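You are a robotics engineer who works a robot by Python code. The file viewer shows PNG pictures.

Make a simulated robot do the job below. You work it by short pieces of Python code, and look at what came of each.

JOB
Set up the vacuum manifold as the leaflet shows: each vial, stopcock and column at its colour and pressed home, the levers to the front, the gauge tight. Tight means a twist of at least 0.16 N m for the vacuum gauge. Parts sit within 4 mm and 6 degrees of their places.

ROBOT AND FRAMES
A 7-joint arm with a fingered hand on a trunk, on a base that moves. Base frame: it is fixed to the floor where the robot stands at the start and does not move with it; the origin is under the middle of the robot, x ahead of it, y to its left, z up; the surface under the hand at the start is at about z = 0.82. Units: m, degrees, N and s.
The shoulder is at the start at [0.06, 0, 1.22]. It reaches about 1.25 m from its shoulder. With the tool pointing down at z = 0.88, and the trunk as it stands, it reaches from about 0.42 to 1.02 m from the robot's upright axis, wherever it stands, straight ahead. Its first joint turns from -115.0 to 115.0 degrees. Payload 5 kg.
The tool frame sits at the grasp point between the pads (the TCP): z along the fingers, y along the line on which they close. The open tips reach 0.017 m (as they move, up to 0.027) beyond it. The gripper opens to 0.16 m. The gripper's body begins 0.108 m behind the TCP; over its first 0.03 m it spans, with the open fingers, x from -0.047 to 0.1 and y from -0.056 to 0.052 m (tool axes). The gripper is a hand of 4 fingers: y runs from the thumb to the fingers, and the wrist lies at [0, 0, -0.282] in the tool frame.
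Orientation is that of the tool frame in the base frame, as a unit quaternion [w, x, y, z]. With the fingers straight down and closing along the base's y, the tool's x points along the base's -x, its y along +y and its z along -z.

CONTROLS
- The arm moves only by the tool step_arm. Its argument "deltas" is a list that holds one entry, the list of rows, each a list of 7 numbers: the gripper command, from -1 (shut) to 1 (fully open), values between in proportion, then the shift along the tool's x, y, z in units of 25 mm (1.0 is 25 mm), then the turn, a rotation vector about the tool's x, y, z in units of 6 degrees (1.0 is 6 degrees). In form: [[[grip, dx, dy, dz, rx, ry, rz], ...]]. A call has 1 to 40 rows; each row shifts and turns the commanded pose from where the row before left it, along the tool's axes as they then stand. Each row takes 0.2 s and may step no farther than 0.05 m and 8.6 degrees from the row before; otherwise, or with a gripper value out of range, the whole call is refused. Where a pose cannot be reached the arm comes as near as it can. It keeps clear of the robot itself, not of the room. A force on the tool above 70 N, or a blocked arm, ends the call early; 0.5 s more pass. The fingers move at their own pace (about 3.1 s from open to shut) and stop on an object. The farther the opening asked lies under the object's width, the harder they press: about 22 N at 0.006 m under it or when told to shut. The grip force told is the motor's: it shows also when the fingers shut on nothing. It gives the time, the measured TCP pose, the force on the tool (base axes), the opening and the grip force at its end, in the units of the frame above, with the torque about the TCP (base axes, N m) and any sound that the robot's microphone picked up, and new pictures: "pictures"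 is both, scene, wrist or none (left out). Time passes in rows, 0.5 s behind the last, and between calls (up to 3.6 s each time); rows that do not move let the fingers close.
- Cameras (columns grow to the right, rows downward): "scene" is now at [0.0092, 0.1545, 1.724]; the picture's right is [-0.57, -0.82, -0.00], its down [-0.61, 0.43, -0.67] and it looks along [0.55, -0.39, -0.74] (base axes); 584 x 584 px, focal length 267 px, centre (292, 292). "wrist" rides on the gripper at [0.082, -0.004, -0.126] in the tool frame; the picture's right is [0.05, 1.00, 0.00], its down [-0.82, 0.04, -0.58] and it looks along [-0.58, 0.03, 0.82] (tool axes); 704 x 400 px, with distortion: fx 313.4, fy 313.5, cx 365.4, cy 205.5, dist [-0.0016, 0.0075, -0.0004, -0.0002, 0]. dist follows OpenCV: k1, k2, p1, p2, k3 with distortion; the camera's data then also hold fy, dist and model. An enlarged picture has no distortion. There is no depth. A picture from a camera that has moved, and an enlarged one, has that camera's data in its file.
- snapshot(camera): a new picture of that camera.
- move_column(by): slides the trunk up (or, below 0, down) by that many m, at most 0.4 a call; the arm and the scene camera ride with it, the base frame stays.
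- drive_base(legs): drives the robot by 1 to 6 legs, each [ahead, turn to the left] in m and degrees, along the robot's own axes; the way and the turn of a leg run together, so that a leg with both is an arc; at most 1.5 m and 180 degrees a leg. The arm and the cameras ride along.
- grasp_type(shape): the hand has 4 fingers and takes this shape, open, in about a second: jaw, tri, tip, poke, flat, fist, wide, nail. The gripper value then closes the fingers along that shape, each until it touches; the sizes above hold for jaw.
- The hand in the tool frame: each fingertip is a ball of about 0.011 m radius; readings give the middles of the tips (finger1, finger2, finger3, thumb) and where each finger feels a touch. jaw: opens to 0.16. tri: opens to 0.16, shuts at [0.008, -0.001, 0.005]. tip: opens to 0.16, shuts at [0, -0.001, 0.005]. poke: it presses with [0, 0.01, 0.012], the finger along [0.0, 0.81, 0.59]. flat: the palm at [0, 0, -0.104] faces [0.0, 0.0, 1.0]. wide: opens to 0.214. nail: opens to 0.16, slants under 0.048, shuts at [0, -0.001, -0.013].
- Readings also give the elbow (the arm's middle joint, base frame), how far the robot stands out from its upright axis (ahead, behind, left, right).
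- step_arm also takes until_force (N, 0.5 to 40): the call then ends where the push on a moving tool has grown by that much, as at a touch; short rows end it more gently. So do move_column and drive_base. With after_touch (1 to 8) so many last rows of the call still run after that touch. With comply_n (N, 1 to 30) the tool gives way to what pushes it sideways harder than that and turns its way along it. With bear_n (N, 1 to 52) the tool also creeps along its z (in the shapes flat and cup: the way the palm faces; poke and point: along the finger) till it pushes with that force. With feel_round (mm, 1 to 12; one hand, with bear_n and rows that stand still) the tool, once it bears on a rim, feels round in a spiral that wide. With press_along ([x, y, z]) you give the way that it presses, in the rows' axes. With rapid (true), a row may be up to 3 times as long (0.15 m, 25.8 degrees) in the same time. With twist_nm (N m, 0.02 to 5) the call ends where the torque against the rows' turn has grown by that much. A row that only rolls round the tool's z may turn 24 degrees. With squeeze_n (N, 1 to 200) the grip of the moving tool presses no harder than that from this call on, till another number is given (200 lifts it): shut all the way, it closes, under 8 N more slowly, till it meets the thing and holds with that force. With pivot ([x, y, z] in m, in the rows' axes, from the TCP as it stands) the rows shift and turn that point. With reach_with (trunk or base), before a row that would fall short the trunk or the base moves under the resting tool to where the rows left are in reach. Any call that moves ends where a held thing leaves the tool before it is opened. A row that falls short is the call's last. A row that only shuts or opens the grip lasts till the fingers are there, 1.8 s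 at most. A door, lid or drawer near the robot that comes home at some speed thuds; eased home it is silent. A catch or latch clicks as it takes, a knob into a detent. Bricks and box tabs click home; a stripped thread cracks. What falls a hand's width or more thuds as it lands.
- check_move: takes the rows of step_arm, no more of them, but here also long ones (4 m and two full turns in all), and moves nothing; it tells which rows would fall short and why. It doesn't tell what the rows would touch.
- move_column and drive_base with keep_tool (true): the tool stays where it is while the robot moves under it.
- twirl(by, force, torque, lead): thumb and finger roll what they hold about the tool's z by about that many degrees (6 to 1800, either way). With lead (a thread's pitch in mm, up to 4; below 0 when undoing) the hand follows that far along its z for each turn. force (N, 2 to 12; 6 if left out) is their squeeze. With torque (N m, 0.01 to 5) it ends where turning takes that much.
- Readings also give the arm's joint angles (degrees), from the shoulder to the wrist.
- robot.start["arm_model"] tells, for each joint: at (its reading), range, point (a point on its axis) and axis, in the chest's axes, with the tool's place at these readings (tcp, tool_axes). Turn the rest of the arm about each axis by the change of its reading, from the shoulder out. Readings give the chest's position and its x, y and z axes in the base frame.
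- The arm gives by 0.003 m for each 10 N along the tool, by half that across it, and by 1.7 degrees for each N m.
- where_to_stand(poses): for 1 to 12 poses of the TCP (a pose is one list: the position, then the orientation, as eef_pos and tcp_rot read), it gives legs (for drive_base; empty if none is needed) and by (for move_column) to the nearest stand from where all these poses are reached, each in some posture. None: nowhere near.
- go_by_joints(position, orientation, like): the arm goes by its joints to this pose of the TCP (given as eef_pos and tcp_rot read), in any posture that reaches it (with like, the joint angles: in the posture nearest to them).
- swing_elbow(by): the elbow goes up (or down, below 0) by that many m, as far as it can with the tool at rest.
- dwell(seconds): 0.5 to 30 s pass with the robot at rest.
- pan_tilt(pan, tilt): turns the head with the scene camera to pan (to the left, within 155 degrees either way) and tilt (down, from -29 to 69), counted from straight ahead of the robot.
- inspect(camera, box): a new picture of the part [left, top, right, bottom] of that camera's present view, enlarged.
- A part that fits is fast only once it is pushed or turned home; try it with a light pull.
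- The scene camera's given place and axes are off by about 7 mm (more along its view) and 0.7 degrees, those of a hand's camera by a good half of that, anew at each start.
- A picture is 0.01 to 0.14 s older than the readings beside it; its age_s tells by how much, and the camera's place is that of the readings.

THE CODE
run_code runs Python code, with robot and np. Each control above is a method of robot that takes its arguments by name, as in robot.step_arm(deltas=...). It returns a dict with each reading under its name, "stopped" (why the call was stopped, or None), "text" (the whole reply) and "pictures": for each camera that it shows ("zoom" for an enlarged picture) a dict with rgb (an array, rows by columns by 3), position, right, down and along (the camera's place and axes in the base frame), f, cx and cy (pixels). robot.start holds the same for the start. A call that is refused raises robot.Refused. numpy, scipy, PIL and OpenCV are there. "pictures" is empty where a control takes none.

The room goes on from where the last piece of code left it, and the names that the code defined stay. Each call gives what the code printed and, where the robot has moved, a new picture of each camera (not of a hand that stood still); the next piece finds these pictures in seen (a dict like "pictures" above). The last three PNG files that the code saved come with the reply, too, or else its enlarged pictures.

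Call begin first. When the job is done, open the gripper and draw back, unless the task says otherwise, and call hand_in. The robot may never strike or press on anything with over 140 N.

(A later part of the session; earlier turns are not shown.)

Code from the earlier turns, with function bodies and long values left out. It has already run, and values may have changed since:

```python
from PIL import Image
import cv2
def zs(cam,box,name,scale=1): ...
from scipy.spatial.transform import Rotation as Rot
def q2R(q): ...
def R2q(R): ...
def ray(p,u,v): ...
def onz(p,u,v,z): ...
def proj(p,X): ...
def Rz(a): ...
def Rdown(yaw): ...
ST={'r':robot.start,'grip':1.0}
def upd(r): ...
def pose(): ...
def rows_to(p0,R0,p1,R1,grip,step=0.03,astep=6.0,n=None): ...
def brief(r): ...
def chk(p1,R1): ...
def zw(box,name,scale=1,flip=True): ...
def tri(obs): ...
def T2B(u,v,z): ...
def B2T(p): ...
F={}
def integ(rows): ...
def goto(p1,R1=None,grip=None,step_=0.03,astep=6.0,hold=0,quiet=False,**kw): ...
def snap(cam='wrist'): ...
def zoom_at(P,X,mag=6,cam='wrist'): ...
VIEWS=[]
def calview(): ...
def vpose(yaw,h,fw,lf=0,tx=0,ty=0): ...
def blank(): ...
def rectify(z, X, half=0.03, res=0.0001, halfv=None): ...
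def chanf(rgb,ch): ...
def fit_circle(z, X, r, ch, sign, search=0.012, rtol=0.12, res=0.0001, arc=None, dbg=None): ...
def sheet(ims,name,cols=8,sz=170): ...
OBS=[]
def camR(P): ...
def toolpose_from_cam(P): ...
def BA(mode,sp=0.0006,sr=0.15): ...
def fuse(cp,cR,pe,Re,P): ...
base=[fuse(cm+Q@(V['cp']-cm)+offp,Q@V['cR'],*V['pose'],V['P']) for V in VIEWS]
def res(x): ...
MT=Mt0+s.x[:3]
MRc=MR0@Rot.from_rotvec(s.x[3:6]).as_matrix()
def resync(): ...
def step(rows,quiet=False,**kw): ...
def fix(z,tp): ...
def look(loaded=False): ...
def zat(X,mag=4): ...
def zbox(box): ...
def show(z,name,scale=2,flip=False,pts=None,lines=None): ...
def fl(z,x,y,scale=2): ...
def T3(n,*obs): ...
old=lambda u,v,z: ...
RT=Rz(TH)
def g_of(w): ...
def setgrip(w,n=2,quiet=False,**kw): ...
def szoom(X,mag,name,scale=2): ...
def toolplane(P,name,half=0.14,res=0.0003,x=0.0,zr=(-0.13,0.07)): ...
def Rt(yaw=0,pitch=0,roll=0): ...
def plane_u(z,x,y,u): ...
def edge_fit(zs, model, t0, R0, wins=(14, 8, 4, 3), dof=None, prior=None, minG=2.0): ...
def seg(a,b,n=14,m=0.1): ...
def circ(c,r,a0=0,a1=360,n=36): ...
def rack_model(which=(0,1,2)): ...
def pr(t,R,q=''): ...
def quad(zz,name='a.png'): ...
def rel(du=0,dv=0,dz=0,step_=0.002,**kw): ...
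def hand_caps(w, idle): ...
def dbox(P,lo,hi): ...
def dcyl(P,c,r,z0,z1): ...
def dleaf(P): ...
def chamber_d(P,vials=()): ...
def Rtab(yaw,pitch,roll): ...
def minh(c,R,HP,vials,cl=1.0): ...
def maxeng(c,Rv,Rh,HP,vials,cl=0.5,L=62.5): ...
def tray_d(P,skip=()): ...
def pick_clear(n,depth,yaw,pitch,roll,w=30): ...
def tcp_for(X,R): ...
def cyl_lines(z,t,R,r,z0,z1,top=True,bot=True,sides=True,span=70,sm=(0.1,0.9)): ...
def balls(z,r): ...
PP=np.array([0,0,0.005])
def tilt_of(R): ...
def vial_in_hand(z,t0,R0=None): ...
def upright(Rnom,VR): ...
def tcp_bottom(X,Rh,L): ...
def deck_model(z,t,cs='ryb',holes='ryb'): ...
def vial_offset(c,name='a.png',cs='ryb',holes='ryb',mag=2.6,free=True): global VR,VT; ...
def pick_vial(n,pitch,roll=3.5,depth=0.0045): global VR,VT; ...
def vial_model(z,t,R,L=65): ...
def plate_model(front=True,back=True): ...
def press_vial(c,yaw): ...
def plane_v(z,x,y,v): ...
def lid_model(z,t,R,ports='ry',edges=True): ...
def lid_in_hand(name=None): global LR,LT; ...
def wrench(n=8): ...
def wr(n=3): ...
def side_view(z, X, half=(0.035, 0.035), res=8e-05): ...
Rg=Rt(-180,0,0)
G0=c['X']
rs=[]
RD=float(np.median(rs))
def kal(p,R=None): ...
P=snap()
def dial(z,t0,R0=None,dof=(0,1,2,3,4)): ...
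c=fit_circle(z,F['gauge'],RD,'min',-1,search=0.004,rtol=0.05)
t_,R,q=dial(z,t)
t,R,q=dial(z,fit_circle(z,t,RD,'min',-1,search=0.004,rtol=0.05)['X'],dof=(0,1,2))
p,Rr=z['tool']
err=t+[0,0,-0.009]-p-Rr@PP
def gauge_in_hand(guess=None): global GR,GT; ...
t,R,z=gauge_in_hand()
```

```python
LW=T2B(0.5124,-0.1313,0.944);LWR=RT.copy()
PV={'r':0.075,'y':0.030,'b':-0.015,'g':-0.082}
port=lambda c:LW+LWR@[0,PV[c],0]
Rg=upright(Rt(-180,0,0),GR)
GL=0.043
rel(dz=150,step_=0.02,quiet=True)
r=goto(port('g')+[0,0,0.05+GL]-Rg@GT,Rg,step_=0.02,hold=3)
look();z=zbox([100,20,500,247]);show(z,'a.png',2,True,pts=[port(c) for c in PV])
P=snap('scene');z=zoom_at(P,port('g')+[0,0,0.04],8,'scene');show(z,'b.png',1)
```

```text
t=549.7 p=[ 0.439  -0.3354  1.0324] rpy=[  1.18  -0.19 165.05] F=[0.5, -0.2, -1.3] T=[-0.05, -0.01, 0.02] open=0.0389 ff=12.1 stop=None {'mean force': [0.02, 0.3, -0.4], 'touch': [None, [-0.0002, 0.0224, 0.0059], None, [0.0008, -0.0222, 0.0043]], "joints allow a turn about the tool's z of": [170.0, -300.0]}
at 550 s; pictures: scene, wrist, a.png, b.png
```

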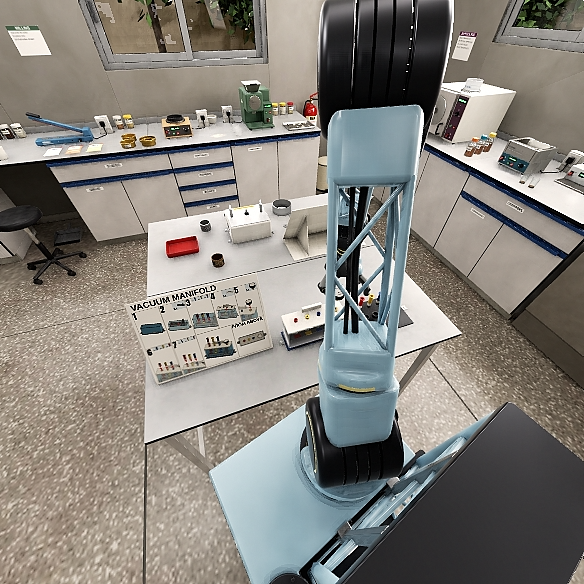

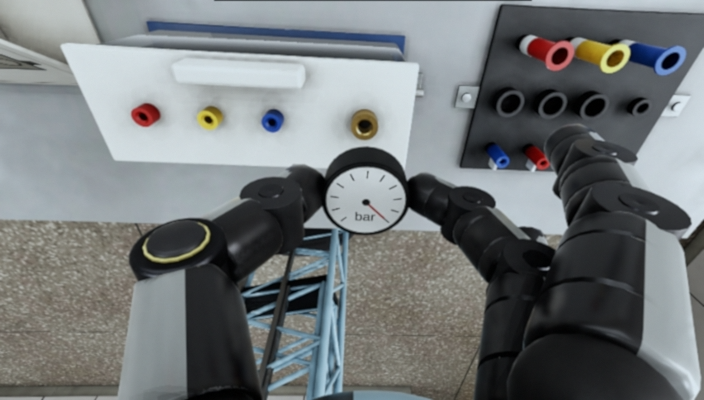

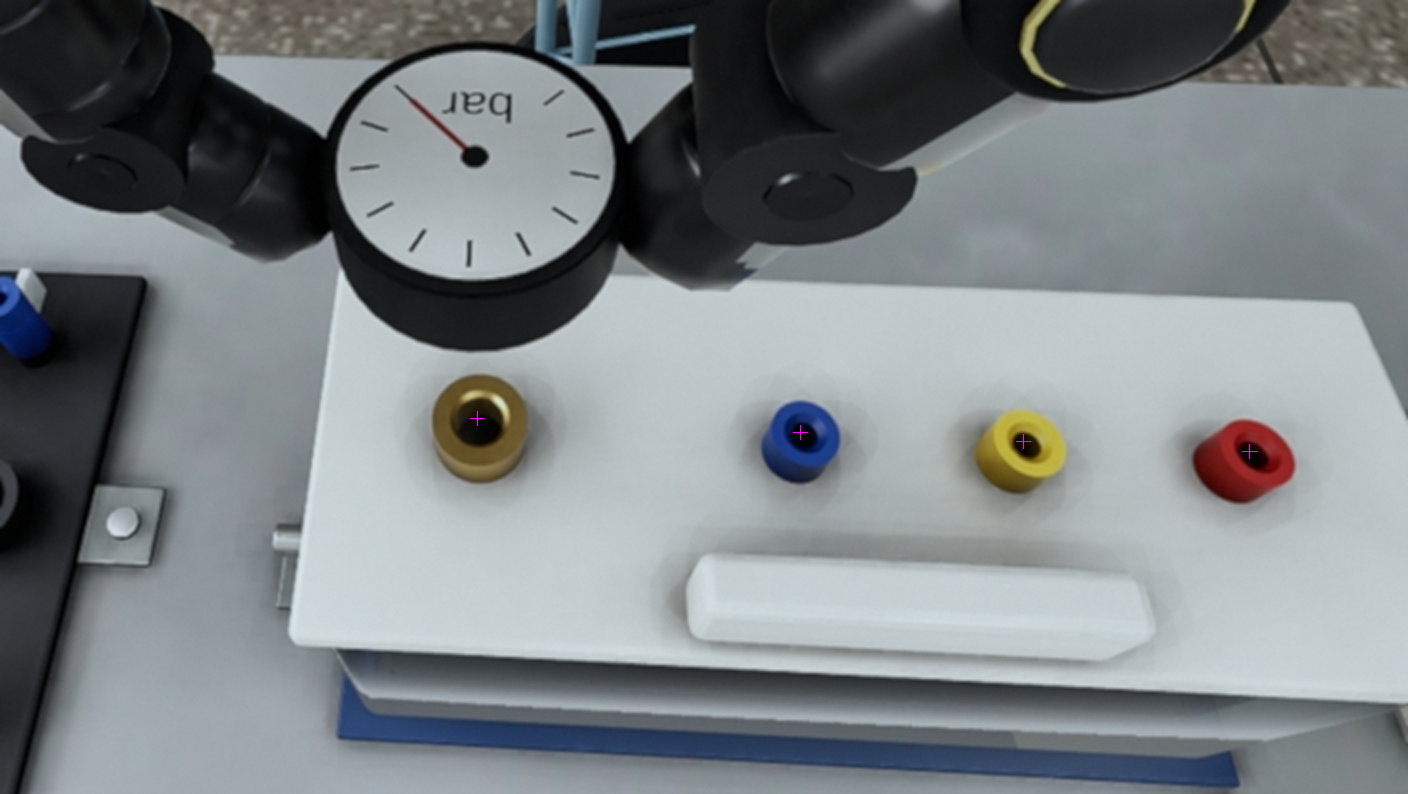

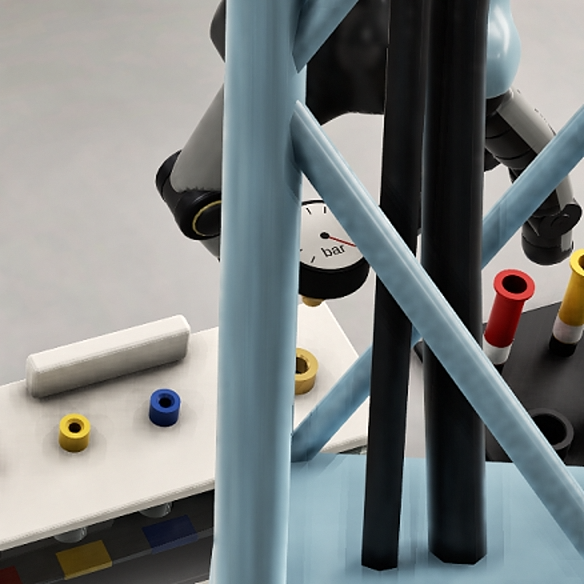

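```python
def lid_model(z,t,R,ports='ry'):
    M=[]
    for c in ports:
        v=PV[c]*1000;d=R.T@(z['position']-t)*1000-[0,v,0];az=np.degrees(np.arctan2(d[1],d[0]))
        M.append(circ((0,v,0),7 if c!='g' else 10.0,az+95,az+265,24))
    return M
def lid_fit(ports='rybg',dof=(0,1,2,5),name=None,setit=True):
    global LW,LWR
    zs=[zat(port(c),5) for c in ports];zs=[z for z in zs if z is not None]
    M=lid_model(zs[0],LW,LWR,ports)
    t,R,q=edge_fit(zs,M,LW,LWR,wins=(14,8,4,3),dof=list(dof));print('lid',end=' ');pr(t,R,q)
    if name:
        S=np.hstack([cv2.polylines(z['rgb'].copy(),[(proj(z,t+L@R.T)*16).astype(np.int32) for L in M],False,(0,255,0),1,cv2.LINE_AA,4)[:,202:502] for z in zs]);Image.fromarray(S).save(name)
    if setit: LW,LWR=t,R
    return t,R
lid_fit(name='a.png')
t,R,z=gauge_in_hand()
off=port('g')-(t+R@[0,0,-GL]);print(B2T(off)*1000)
r=goto(ST['cp']+off+[0,0,0.006],step_=0.008,hold=3,until_force=2.5)
look();lid_fit('ry',dof=(0,1,2),name='b.png');t,R,z=gauge_in_hand()
off=port('g')-(t+R@[0,0,-GL]);print(B2T(off)*1000)
```

```text
lid [ 513.  -130.8  945.3] [0.   0.   0.02] (0.008489492080438416, 1.0, 164)
gauge in tool [-0.32  0.45 -4.34] tilt [0.11 0.04] (0.019005497755537816, 1.0, 72)
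[  3.026   -0.5987 -48.1458]
t=552.2 p=[ 0.4427 -0.3388  0.9909] rpy=[  1.18  -0.19 165.05] F=[0.2, 1.2, -0.8] T=[-0.02, 0.0, 0.0] open=0.0389 ff=12.7 stop=None {'mean force': [0.0, 0.23, -0.8], 'touch': [None, [-0.0002, 0.0218, 0.0056], None, [-0.0002, -0.0218, 0.0036]], "joints allow a turn about the tool's z of": [170.0, -300.0]}
lid [ 512.5 -131.5  944.6] [0.   0.   0.02] (0.08468933797836747, 1.0, 64)
gauge in tool [-0.31  0.45 -4.34] tilt [0.14 0.02] (0.01761499281702844, 1.0, 72)
[-1.0965  0.1848 -6.7159]
at 552 s; pictures: scene, wrist, a.png, b.png
```

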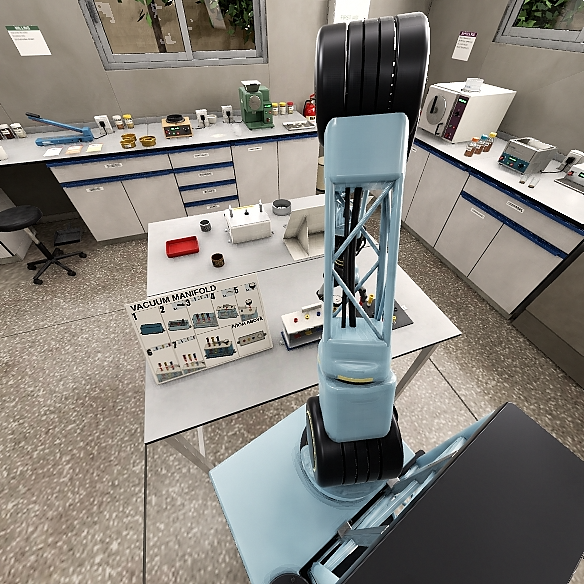

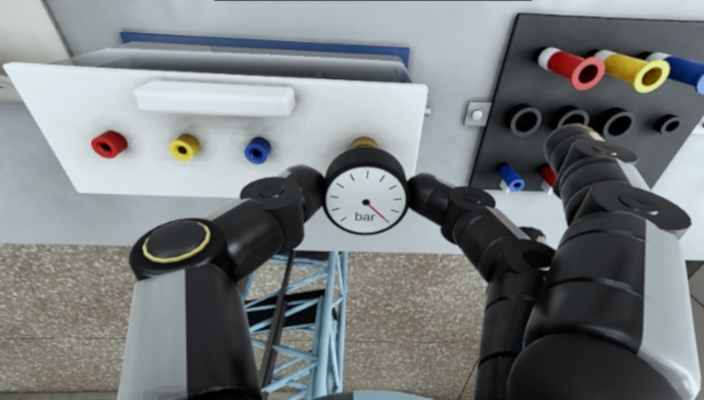

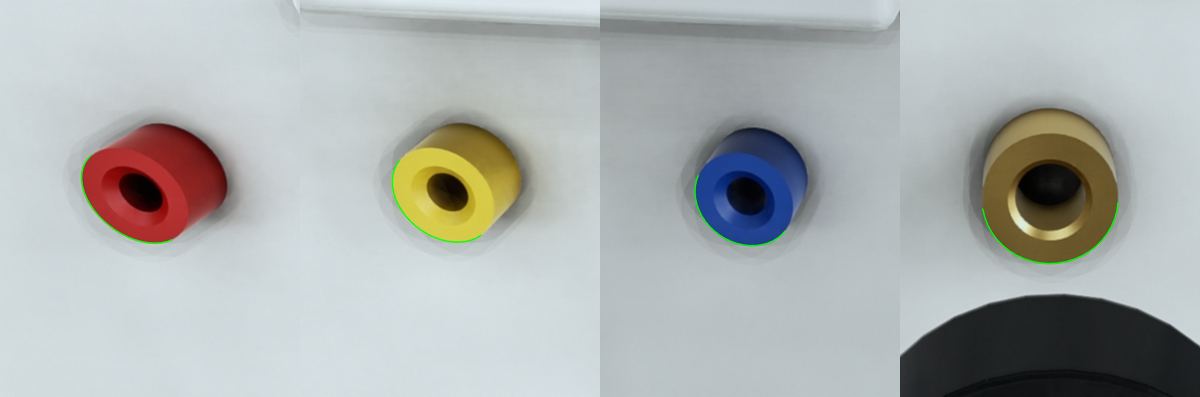

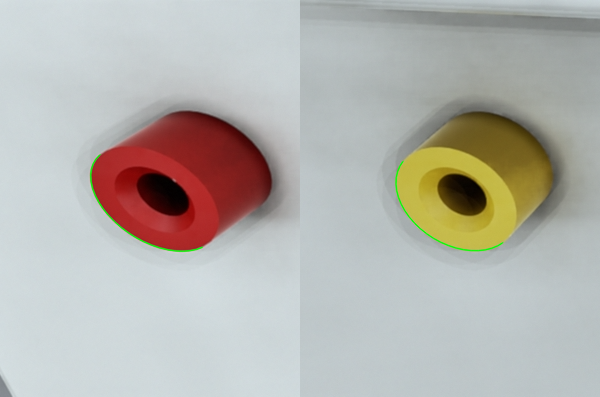

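```python
def gauge_off():
    look();lid_fit('ryb');t,R,z=gauge_in_hand();off=port('g')-(t+R@[0,0,-GL]);print('off',B2T(off)*1000);return off
off=gauge_off()
r=goto(ST['cp']+off+[0,0,0.003],step_=0.0015,hold=3,until_force=2.5,quiet=True);print(r['stopped'])
off=gauge_off()
if np.linalg.norm(off[:2])>0.0004:
    goto(ST['cp']+off*[0.8,0.8,0],hold=2,quiet=True);off=gauge_off()
r=rel(dz=-13,step_=0.0007,hold=2,until_force=2.5)
off=gauge_off();blank()
```

```text
lid [ 512.6 -131.6  944.7] [0. 0. 0.] (0.015772421806163325, 1.0, 107)
gauge in tool [-0.31  0.45 -4.34] tilt [0.15 0.01] (0.017439132527522615, 1.0, 72)
off [-1.0632  0.0859 -6.5969]
None
lid [ 512.4 -131.7  945. ] [ 0.    0.   -0.03] (0.2103793001276769, 1.0, 103)
gauge in tool [-0.31  0.45 -4.34] tilt [0.15 0.  ] (0.031264041428745774, 1.0, 72)
off [-0.4442 -0.2739 -2.6472]
lid [ 513.  -131.7  945.4] [ 0.    0.   -0.03] (0.024557885743064972, 1.0, 101)
gauge in tool [-0.3   0.45 -4.34] tilt [0.15 0.  ] (0.019111670420902838, 1.0, 72)
off [ 0.9737  0.3897 -2.1477]
t=557.7 p=[ 0.4409 -0.3383  0.9784] rpy=[  1.18  -0.19 165.05] F=[0.1, 0.8, 0.6] T=[0.01, -0.01, -0.01] open=0.0389 ff=11.9 stop=stopped in row 14: the force on the tool changed by as much as was asked; the commanded pose now lies on the row's line, as far along as the tool got {'touch': [None, [-0.0001, 0.0225, 0.0064], None, [-0.0002, -0.0217, 0.0034]], "joints allow a turn about the tool's z of": [170.0, -300.0], 'stopped in row 14': "the force on the tool changed by as much as was asked; the commanded pose now lies on the row's line, as far along as the tool got"}
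lid [ 513.1 -132.   944.4] [0. 0. 0.] (0.015815685390042515, 1.0, 93)
gauge in tool [-0.35  0.44 -4.45] tilt [0.13 0.06] (0.03241532267342334, 1.0, 72)
off [0.3596 0.1139 4.8186]
at 558 s; pictures: scene, wrist, blank.png
```

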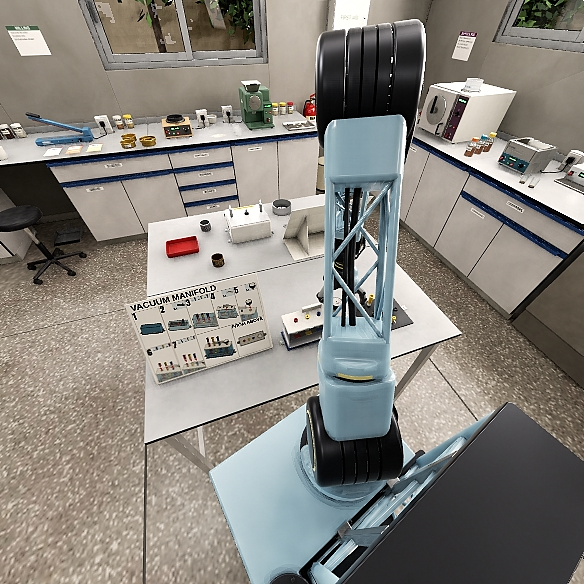

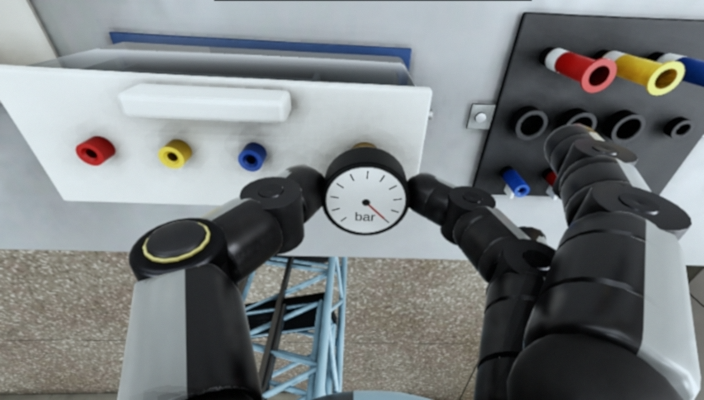

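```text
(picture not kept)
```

```python
def turn_rows(deg,per=6.0,grip=None,axis_pt=None):
    # turn clockwise (seen from above) by deg about the vertical through axis_pt (tool frame)
    grip=ST['grip'] if grip is None else grip
    n=int(np.ceil(abs(deg)/per));d=np.radians(deg/n);a=pose()[1].T@np.array([0,0,-1.])
    dR=Rot.from_rotvec(a*d).as_matrix();c=np.zeros(3) if axis_pt is None else np.array(axis_pt)
    sh=c-dR@c
    return [[grip]+list(map(float,sh/0.025))+list(map(float,np.degrees(a*d)/6))]*n
def needle(z,t):
    im=rectify(z,t,0.02,0.0002).astype(float);m=(im[...,0]-im[...,1]>60)&(im[...,0]-im[...,2]>60)
    i,j=np.nonzero(m);n=im.shape[0]//2
    return np.degrees(np.arctan2((j-n).mean(),-(i-n).mean()))%360   # clockwise from 'back'
def gauge_state(ports='ryb'):
    look(True);t,R,z=gauge_in_hand()
    tl,Rl=lid_fit(ports,dof=(0,1,2,5) if len(ports)>2 else (0,1,2),setit=False)
    d=B2T(t-(tl+Rl@[0,PV['g'],0]))*1000;print('dial over port',d.round(2),'needle',round(needle(z,t),1));return d
gauge_state()
r=step(turn_rows(150,6,axis_pt=GT)+[[ST['grip'],0,0,0,0,0,0]]*2,bear_n=3,twist_nm=0.15)
print(r['joint angles'])
look(True);t,R,z=gauge_in_hand();print(B2T(t-port('g'))*1000,needle(z,t));blank()
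```

```text
gauge in tool [-0.33  0.44 -4.46] tilt [ 0.17 -0.01] (0.005931047990144347, 1.0, 72)
lid [ 513.1 -132.1  944.6] [0.   0.   0.09] (0.017672545272977448, 1.0, 95)
dial over port [-0.36 -0.04 37.91] needle 135.0
t=563.3 p=[ 0.4404 -0.3379  0.9786] rpy=[ 0.98 -0.48 15.17] F=[-1.0, 0.5, 0.7] T=[0.04, 0.01, 0.01] open=0.0388 ff=11.8 stop=None {'mean force': [-0.33, -0.09, 2.78], 'touch': [None, [-0.0002, 0.0222, 0.006], None, [-0.0008, -0.0221, 0.0037]], "joints allow a turn about the tool's z of": [20.0, -360.0]}
[0.2, 37.8, -51.0, 125.9, 49.4, 40.2, 168.3]
gauge in tool [-0.37  0.5  -4.54] tilt [-0.05 -0.01] (0.009233908407259132, 1.0, 72)
[-0.125   0.6031 38.5423] 283.9269815989706
at 563 s; pictures: scene, wrist, blank.png
```

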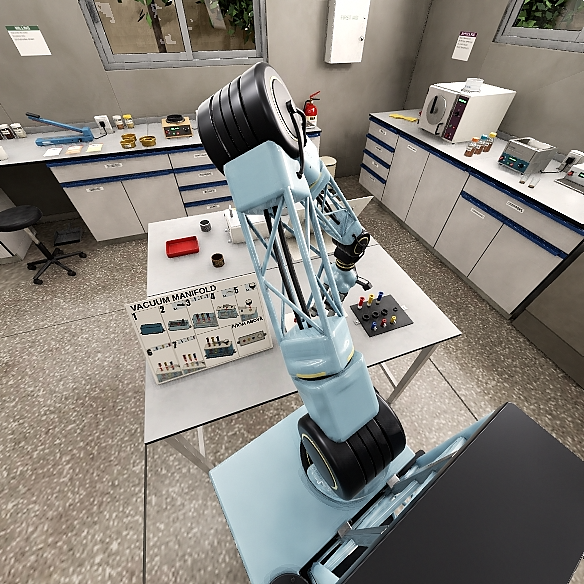

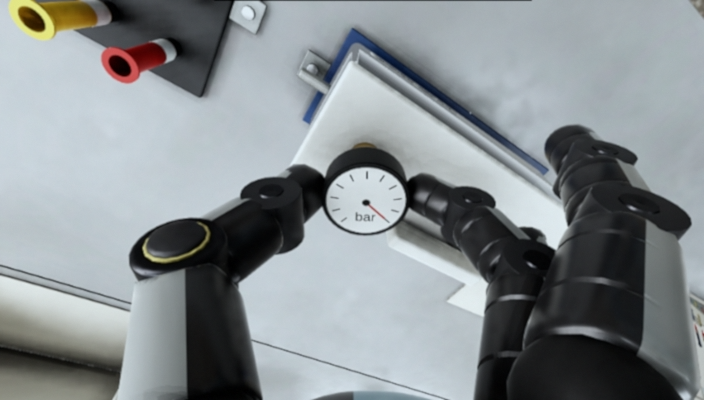

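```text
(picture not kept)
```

```python
r=setgrip(0.054,n=4)
resync()
r=step(turn_rows(-150,per=12)+[[ST['grip'],0,0,0,0,0,0]]*3)
print(r['joint angles'])
look()
g=port('g')+[0,0,0.037]
z=zat(g,4);c=fit_circle(z,g,RD,'min',-1,search=0.004,rtol=0.06)
t,R,q=dial(z,c['X']);print(B2T(t)*1000,tilt_of(R),q)
p,Rr=ST['tp'];GT=Rr.T@(t-p)
gauge_state()
show(z,'a.png',1.5,False)
```

```text
t=565.8 p=[ 0.4405 -0.3379  0.9782] rpy=[ 0.99 -0.36 15.28] F=[-0.1, -0.5, 0.1] T=[0.0, 0.01, -0.03] open=0.054 ff=0.1 stop=None {'mean force': [0.08, 0.07, 0.04], "joints allow a turn about the tool's z of": [20.0, -360.0]}
[[0.0297, 0.1247, -0.0154], [-0.0002, 0.0376, 0.0062], [-0.0299, 0.1243, -0.0141], [0.0003, -0.04, 0.0038]]
t=569.1 p=[ 0.44   -0.3384  0.9761] rpy=[  0.84  -0.24 165.29] F=[-0.2, -0.3, -1.6] T=[0.02, -0.05, 0.01] open=0.054 ff=0.1 stop=None {'mean force': [0.59, 0.23, -0.08], "joints allow a turn about the tool's z of": [170.0, -300.0]}
[25.8, 27.6, -18.0, 126.6, 15.9, 27.9, 48.8]
[ 512.7416 -213.9715  982.2806] [0.05 0.11] (0.017071663575104076, 1.0, 72)
gauge in tool [ 0.59  0.19 -5.16] tilt [0.04 0.03] (0.012044198250057194, 1.0, 72)
lid [ 513.2 -132.   944.5] [ 0.    0.   -0.11] (0.02235062552255848, 1.0, 93)
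dial over port [-0.33 -0.06 37.57] needle 284.0
at 569 s; pictures: scene, wrist, a.png
```

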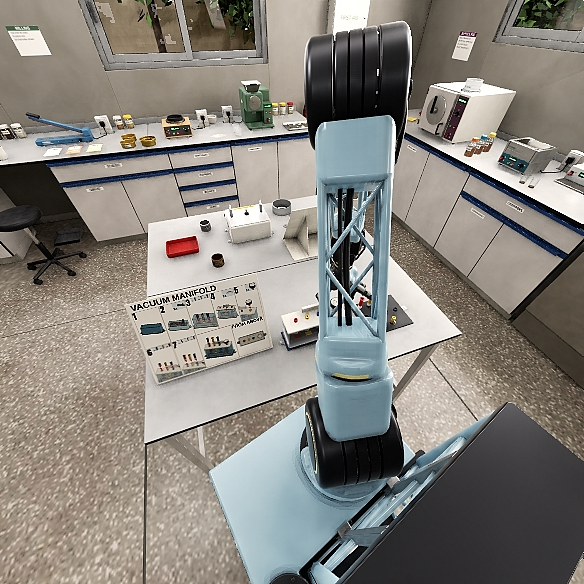

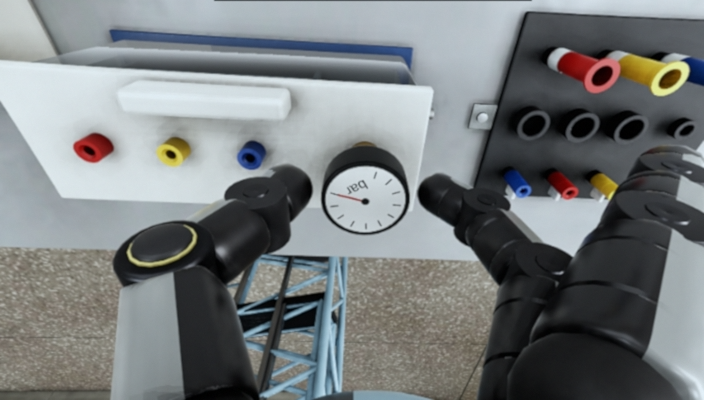

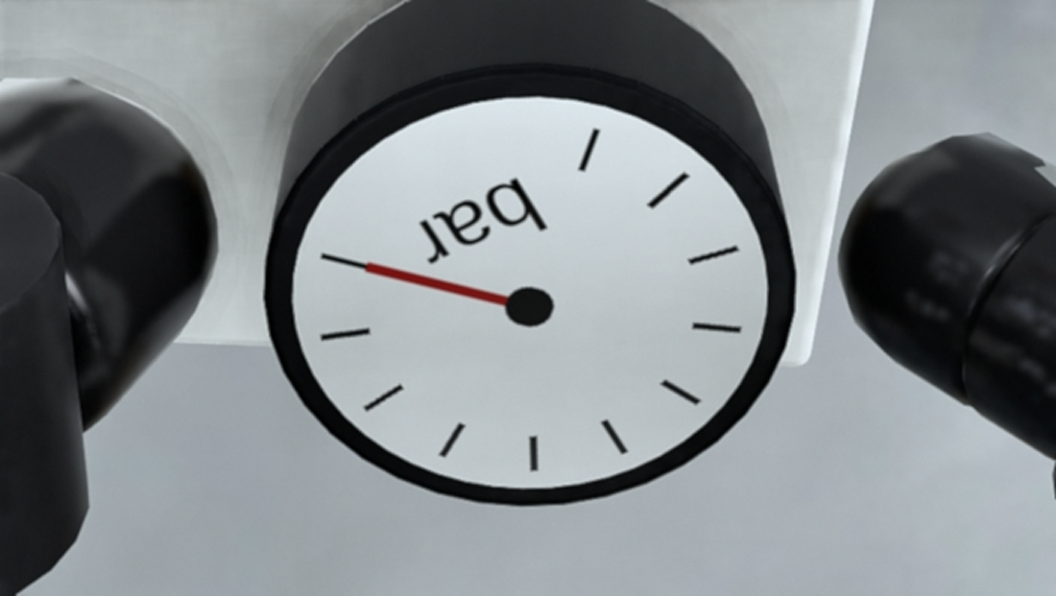

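```python
GA=port('g')*[1,1,0]
def gauge_pose(yaw,z=0.9775):
    R=Rt(yaw,0,0.5);return tcp_for(GA+[0,0,z-0.005],R)-R@np.array([0,-0.0007,0]),R
print(B2T(port('g'))*1000, ST['cp'], gauge_pose(-180)[0])
r=step(turn_rows(-120,per=12)+[[ST['grip'],0,0,0,0,0,0]]*2)
p,R=gauge_pose(-60);r=goto(p,R,hold=3);print(r['joint angles'])
look();t,Rg,z=gauge_in_hand(port('g')+[0,0,0.0375])
```

```text
[ 513.1355 -214.0234  944.3564] [ 0.44   -0.3383  0.9774] [ 0.4407 -0.3394  0.9775]
t=571.9 p=[ 0.4397 -0.339   0.9773] rpy=[  0.57   0.   -74.63] F=[-0.4, -0.1, 0.0] T=[0.0, 0.01, -0.02] open=0.054 ff=0.0 stop=None {'mean force': [0.45, 0.34, -0.26], "joints allow a turn about the tool's z of": [290.0, -170.0]}
t=572.7 p=[ 0.4425 -0.3386  0.9761] rpy=[  0.57   0.   -74.73] F=[-0.2, -0.6, 0.6] T=[0.0, -0.05, -0.01] open=0.054 ff=0.0 stop=None {'mean force': [-0.11, -0.04, 0.01], "joints allow a turn about the tool's z of": [290.0, -170.0]}
[55.3, 27.2, 15.6, 126.5, -14.1, 27.5, -44.0]
gauge in tool [ 0.39 -1.31 -5.25] tilt [0.03 0.09] (0.011131471705658189, 1.0, 72)
at 573 s; pictures: scene, wrist, 808_zoom.png
```

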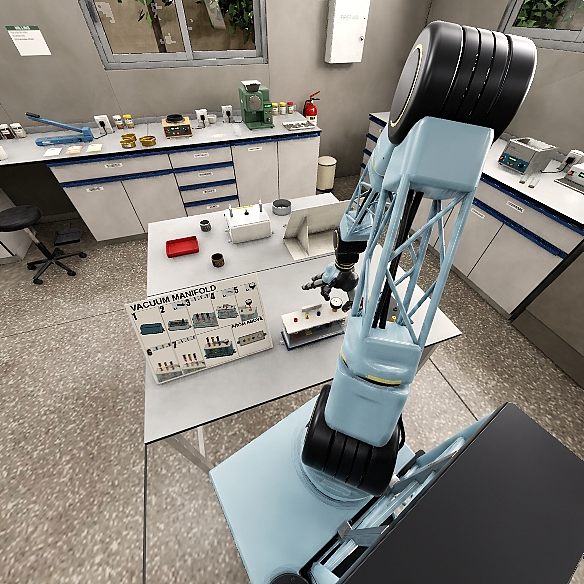

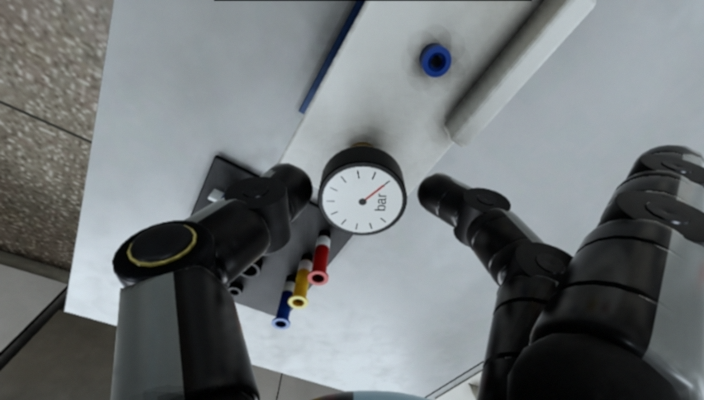

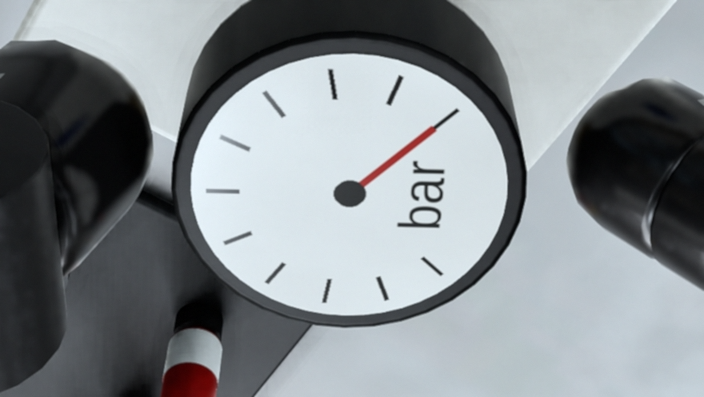

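```python
def centre_on_gauge():
    look();t,Rg,z=gauge_in_hand(port('g')+[0,0,0.037])
    e=ST['cR']@np.array([GT[0],GT[1]+0.0002,0])
    if np.linalg.norm(e)>0.0004: goto(ST['cp']+e*[1,1,0],hold=2,quiet=True)
    return needle(z,t)
print(centre_on_gauge())
r=setgrip(0.0,n=5,squeeze_n=14)
print(wrench(4))
for i in range(2):
    r=step(turn_rows(120,per=6),bear_n=3,twist_nm=0.15)
    if r['stopped']: break
print(r['joint angles']);print(wrench(4))
look(True);t,Rg,z=gauge_in_hand();print(B2T(t)*1000,needle(z,t))
```

```text
gauge in tool [ 0.39 -1.3  -5.25] tilt [0.03 0.09] (0.011747570470662012, 1.0, 72)
283.92162969808595
t=576.2 p=[ 0.4417 -0.3395  0.976 ] rpy=[  0.73  -0.02 -74.89] F=[-0.2, -0.1, 0.2] T=[0.01, -0.01, 0.02] open=0.0395 ff=14.0 stop=None {'mean force': [-0.03, -0.28, -0.09], 'touch': [None, [0.0014, 0.022, 0.0054], None, [-0.0004, -0.0218, 0.0039]], "joints allow a turn about the tool's z of": [290.0, -170.0]}
[[0.0302, 0.0953, 0.0051], [0.0002, 0.0291, 0.0061], [-0.0306, 0.0943, 0.0037], [-0.0001, -0.032, 0.0038]]
(array([ 0.0314, -0.3124, -0.025 ]), array([ 0.0002, -0.0103, -0.005 ]))
t=582.6 p=[ 0.442  -0.3393  0.9753] rpy=[  0.68   0.09 165.07] F=[-0.9, 0.9, 2.0] T=[-0.02, -0.01, 0.01] open=0.0394 ff=13.9 stop=None {'touch': [None, [0.0009, 0.0221, 0.0054], None, [-0.0002, -0.0216, 0.0037]], "joints allow a turn about the tool's z of": [170.0, -300.0]}
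t=587.0 p=[ 0.4416 -0.3384  0.9746] rpy=[ 0.66  0.1  44.82] F=[0.0, 1.1, 3.5] T=[0.01, 0.02, 0.02] open=0.0394 ff=14.3 stop=None {'touch': [None, [0.0009, 0.0215, 0.0055], None, [0.0004, -0.022, 0.0041]], "joints allow a turn about the tool's z of": [50.0, -360.0]}
[2.0, 36.6, -47.9, 125.9, 45.9, 37.7, 142.0]
(array([-0.0552,  0.7226,  3.0425]), array([0.0372, 0.0254, 0.04  ]))
gauge in tool [ 0.57  0.24 -6.57] tilt [-0.06 -0.07] (0.06194134658743901, 1.0, 72)
[ 513.3823 -214.3051  981.4288] 162.2453936956871
at 589 s; pictures: scene, wrist, 811_zoom.png, 826_zoom.png
```

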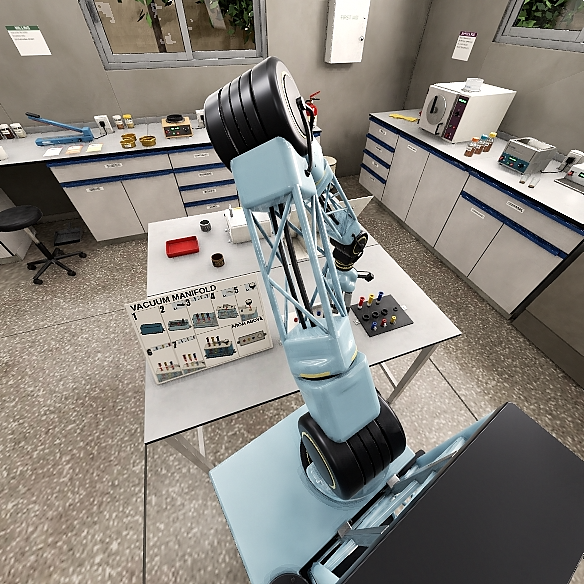

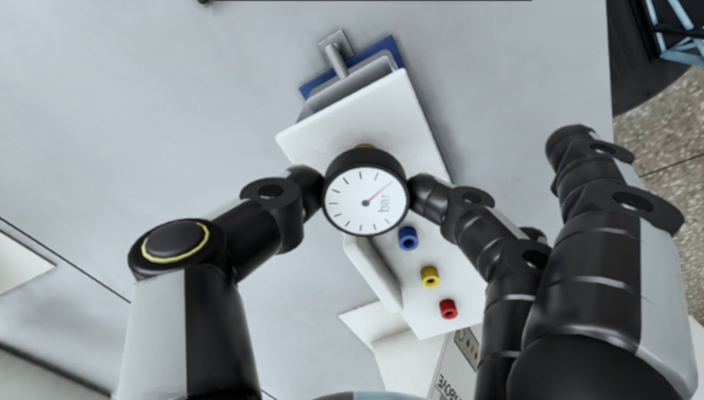

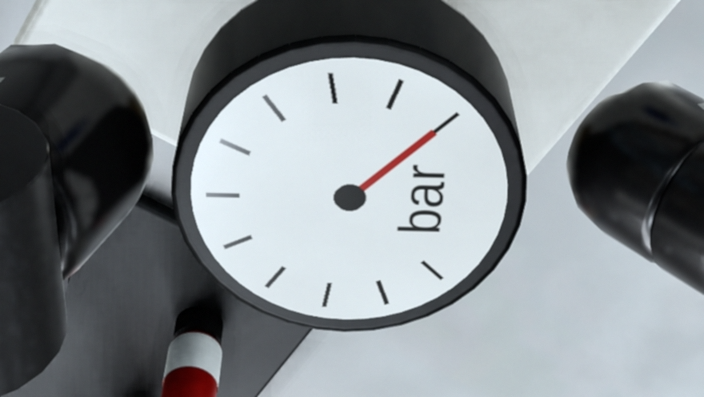

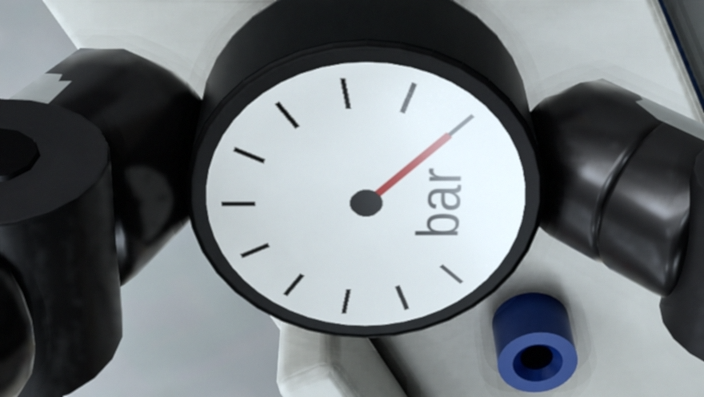

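```python
def gauge_back(measure=True):
    r=setgrip(0.054,n=4,quiet=True);resync()
    yaw=(np.degrees(np.arctan2(*(-(RT.T@ST['cR'])[:2,0])[::-1])))%360-360
    if yaw>-20: yaw-=360
    print('yaw',yaw)
    rel(dz=(0.9785-ST['cp'][2])*1000,quiet=True)
    if measure:
        step(turn_rows(yaw+180,per=12),quiet=True)
        p,R=gauge_pose(-180,0.978);goto(p,R,hold=3,quiet=True)
        look();t,Rg,z=gauge_in_hand(port('g')+[0,0,0.0365]);gauge_state()
        yaw=-180
    step(turn_rows(yaw+60,per=12),quiet=True)
    p,R=gauge_pose(-60,0.978);r=goto(p,R,hold=3);print(r['joint angles'])
gauge_back()
```

```text
yaw -300.070479517275
gauge in tool [ 0.16  0.33 -3.36] tilt [0.14 0.01] (0.035848681753800946, 1.0, 72)
gauge in tool [ 0.19  0.34 -3.41] tilt [-0.01 -0.05] (0.015610117211486222, 1.0, 72)
lid [ 514.1 -133.6  944.3] [ 0.    0.   -0.34] (0.015622056003216329, 1.0, 95)
dial over port [-0.45 -0.01 36.49] needle 162.5
t=599.2 p=[ 0.4418 -0.3372  0.979 ] rpy=[  0.59   0.17 -74.88] F=[0.2, 0.0, 0.1] T=[0.01, 0.02, 0.01] open=0.0546 ff=0.0 stop=None {'mean force': [0.07, -0.2, 0.02], "joints allow a turn about the tool's z of": [290.0, -170.0]}
[52.0, 26.6, 11.8, 126.5, -10.4, 27.5, -47.3]
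at 599 s; pictures: scene, wrist, 837_zoom.png, 838_zoom.png, 839_zoom.png
```

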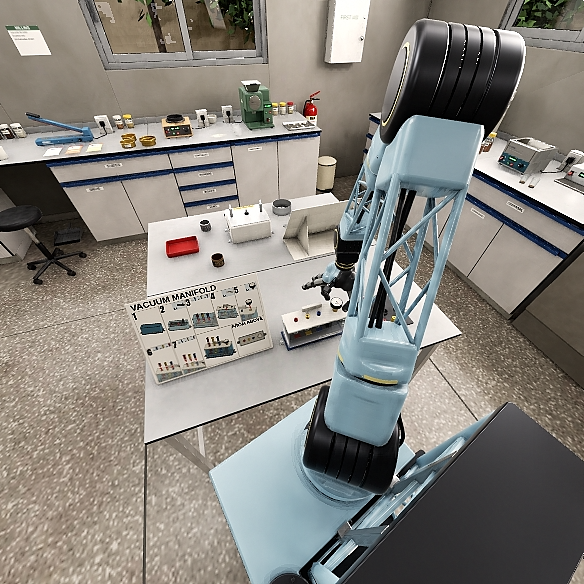

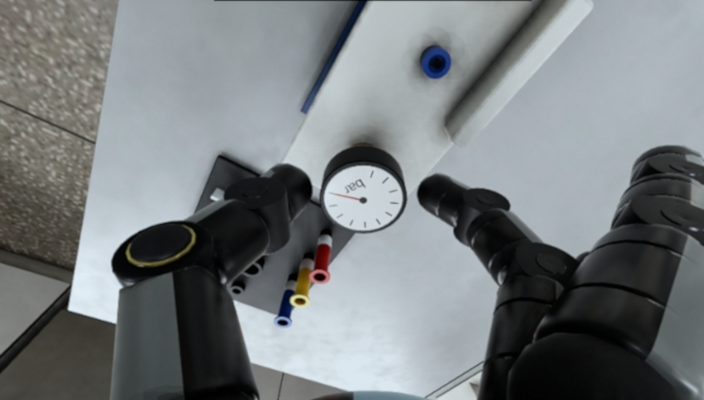

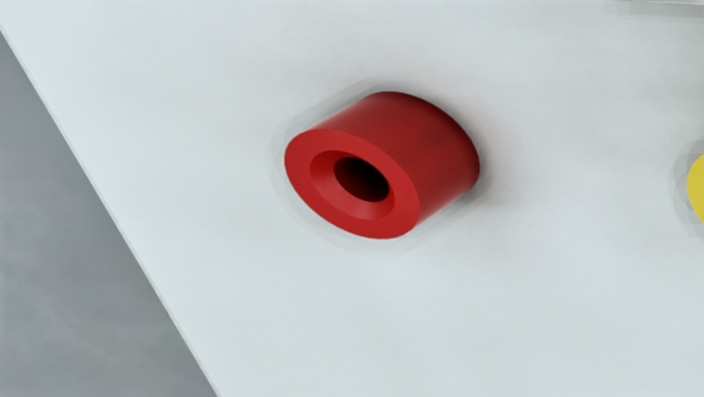

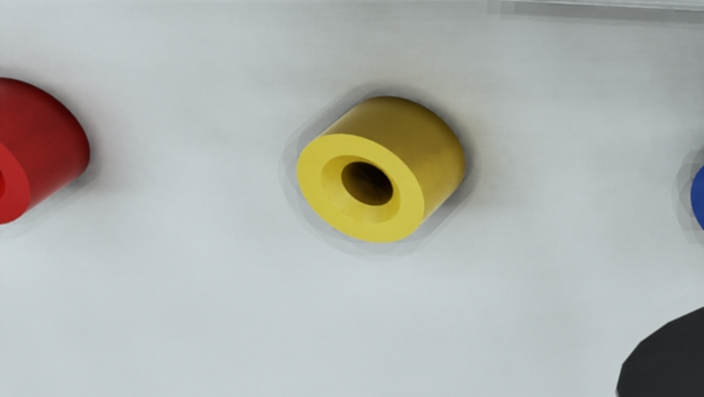

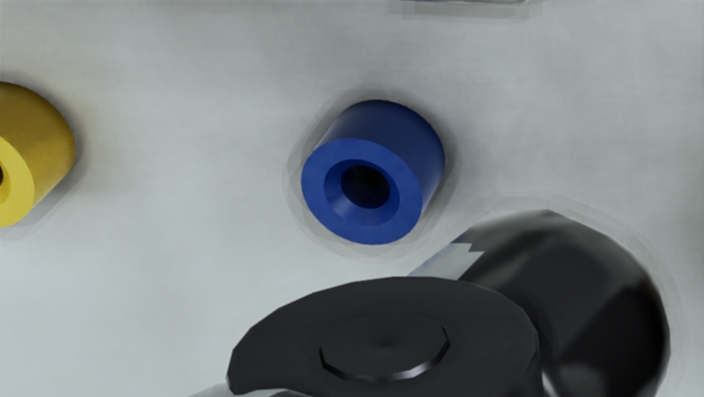

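```python
print(centre_on_gauge())
r=setgrip(0.0,n=5,squeeze_n=16,quiet=True)
print(wrench(3))
for i in range(2):
    r=step(turn_rows(120,per=4),bear_n=2,twist_nm=0.15)
    if r['stopped']: break
print(r['joint angles']);print(wrench(6))
look(True);t,Rg,z=gauge_in_hand();print(B2T(t)*1000,needle(z,t))
```

```text
gauge in tool [-0.81 -0.78 -2.1 ] tilt [-0.04  0.03] (0.034843060509419904, 1.0, 72)
162.34791428997536
(array([-0.0118,  0.3556, -0.03  ]), array([-0.0009,  0.0032, -0.01  ]))
t=610.8 p=[ 0.4403 -0.3408  0.978 ] rpy=[  0.47  -0.05 165.18] F=[0.0, 0.2, 1.0] T=[-0.03, 0.02, 0.03] open=0.0386 ff=16.2 stop=None {'touch': [None, [0.0007, 0.0208, 0.006], None, [0.0, -0.0223, 0.0039]], "joints allow a turn about the tool's z of": [170.0, -300.0]}
t=617.1 p=[ 0.4407 -0.3406  0.977 ] rpy=[ 0.41  0.08 45.18] F=[-0.5, -0.5, 2.6] T=[0.03, 0.0, 0.04] open=0.0383 ff=15.8 stop=None {'touch': [None, [0.0006, 0.0211, 0.0066], None, [-0.0003, -0.0219, 0.004]], "joints allow a turn about the tool's z of": [50.0, -360.0]}
[0.8, 36.9, -49.4, 126.1, 47.1, 38.4, 140.7]
(array([-0.1066, -0.0594,  2.83  ]), array([-0.0041,  0.0282,  0.0183]))
gauge in tool [ 0.15 -0.   -3.18] tilt [-0.06 -0.08] (0.016107905154075237, 1.0, 72)
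[ 513.604  -215.8117  980.8272] 41.785695889402355
at 620 s; pictures: scene, wrist, 844_zoom.png, 860_zoom.png
```

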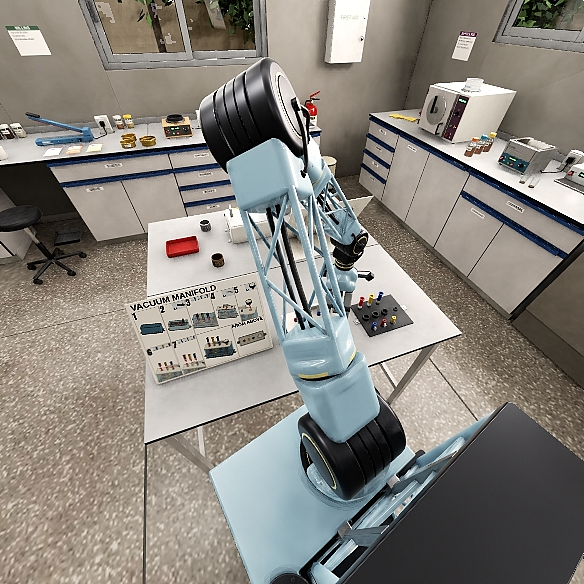

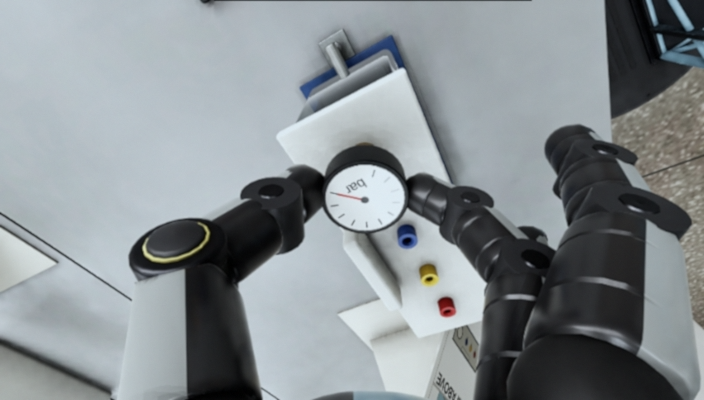

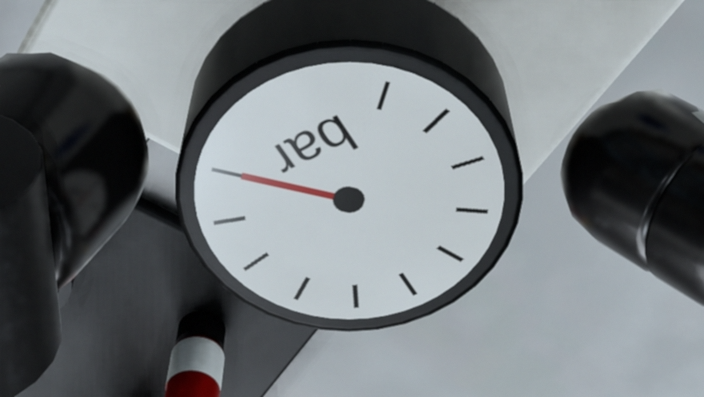

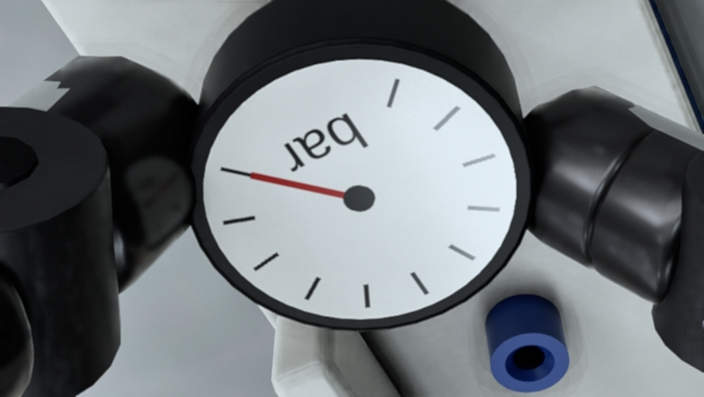

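```python
gauge_back()
print(centre_on_gauge())
```

```text
yaw -300.0714915771082
gauge in tool [-1.11  0.54 -2.39] tilt [ 0.14 -0.04] (0.027309497899932297, 1.0, 72)
gauge in tool [-1.1   0.54 -2.4 ] tilt [ 0.17 -0.06] (0.014742480269169227, 1.0, 72)
lid [ 513.2 -132.5  944.4] [ 0.    0.   -0.17] (0.05488383238695935, 1.0, 97)
dial over port [-0.46 -0.01 35.46] needle 41.6
t=631.2 p=[ 0.4421 -0.339   0.9782] rpy=[  0.73  -0.02 -74.89] F=[-0.1, 0.4, 0.0] T=[-0.01, 0.02, 0.0] open=0.0538 ff=0.0 stop=None {'mean force': [-0.29, 0.22, 0.07], "joints allow a turn about the tool's z of": [290.0, -170.0]}
[50.8, 26.6, 10.3, 126.6, -9.0, 27.0, -48.7]
gauge in tool [-0.45 -0.72 -2.46] tilt [-0.01  0.05] (0.008542387649069089, 1.0, 72)
41.76097542143787
at 632 s; pictures: scene, wrist, 872_zoom.png, 873_zoom.png, 877_zoom.png
```

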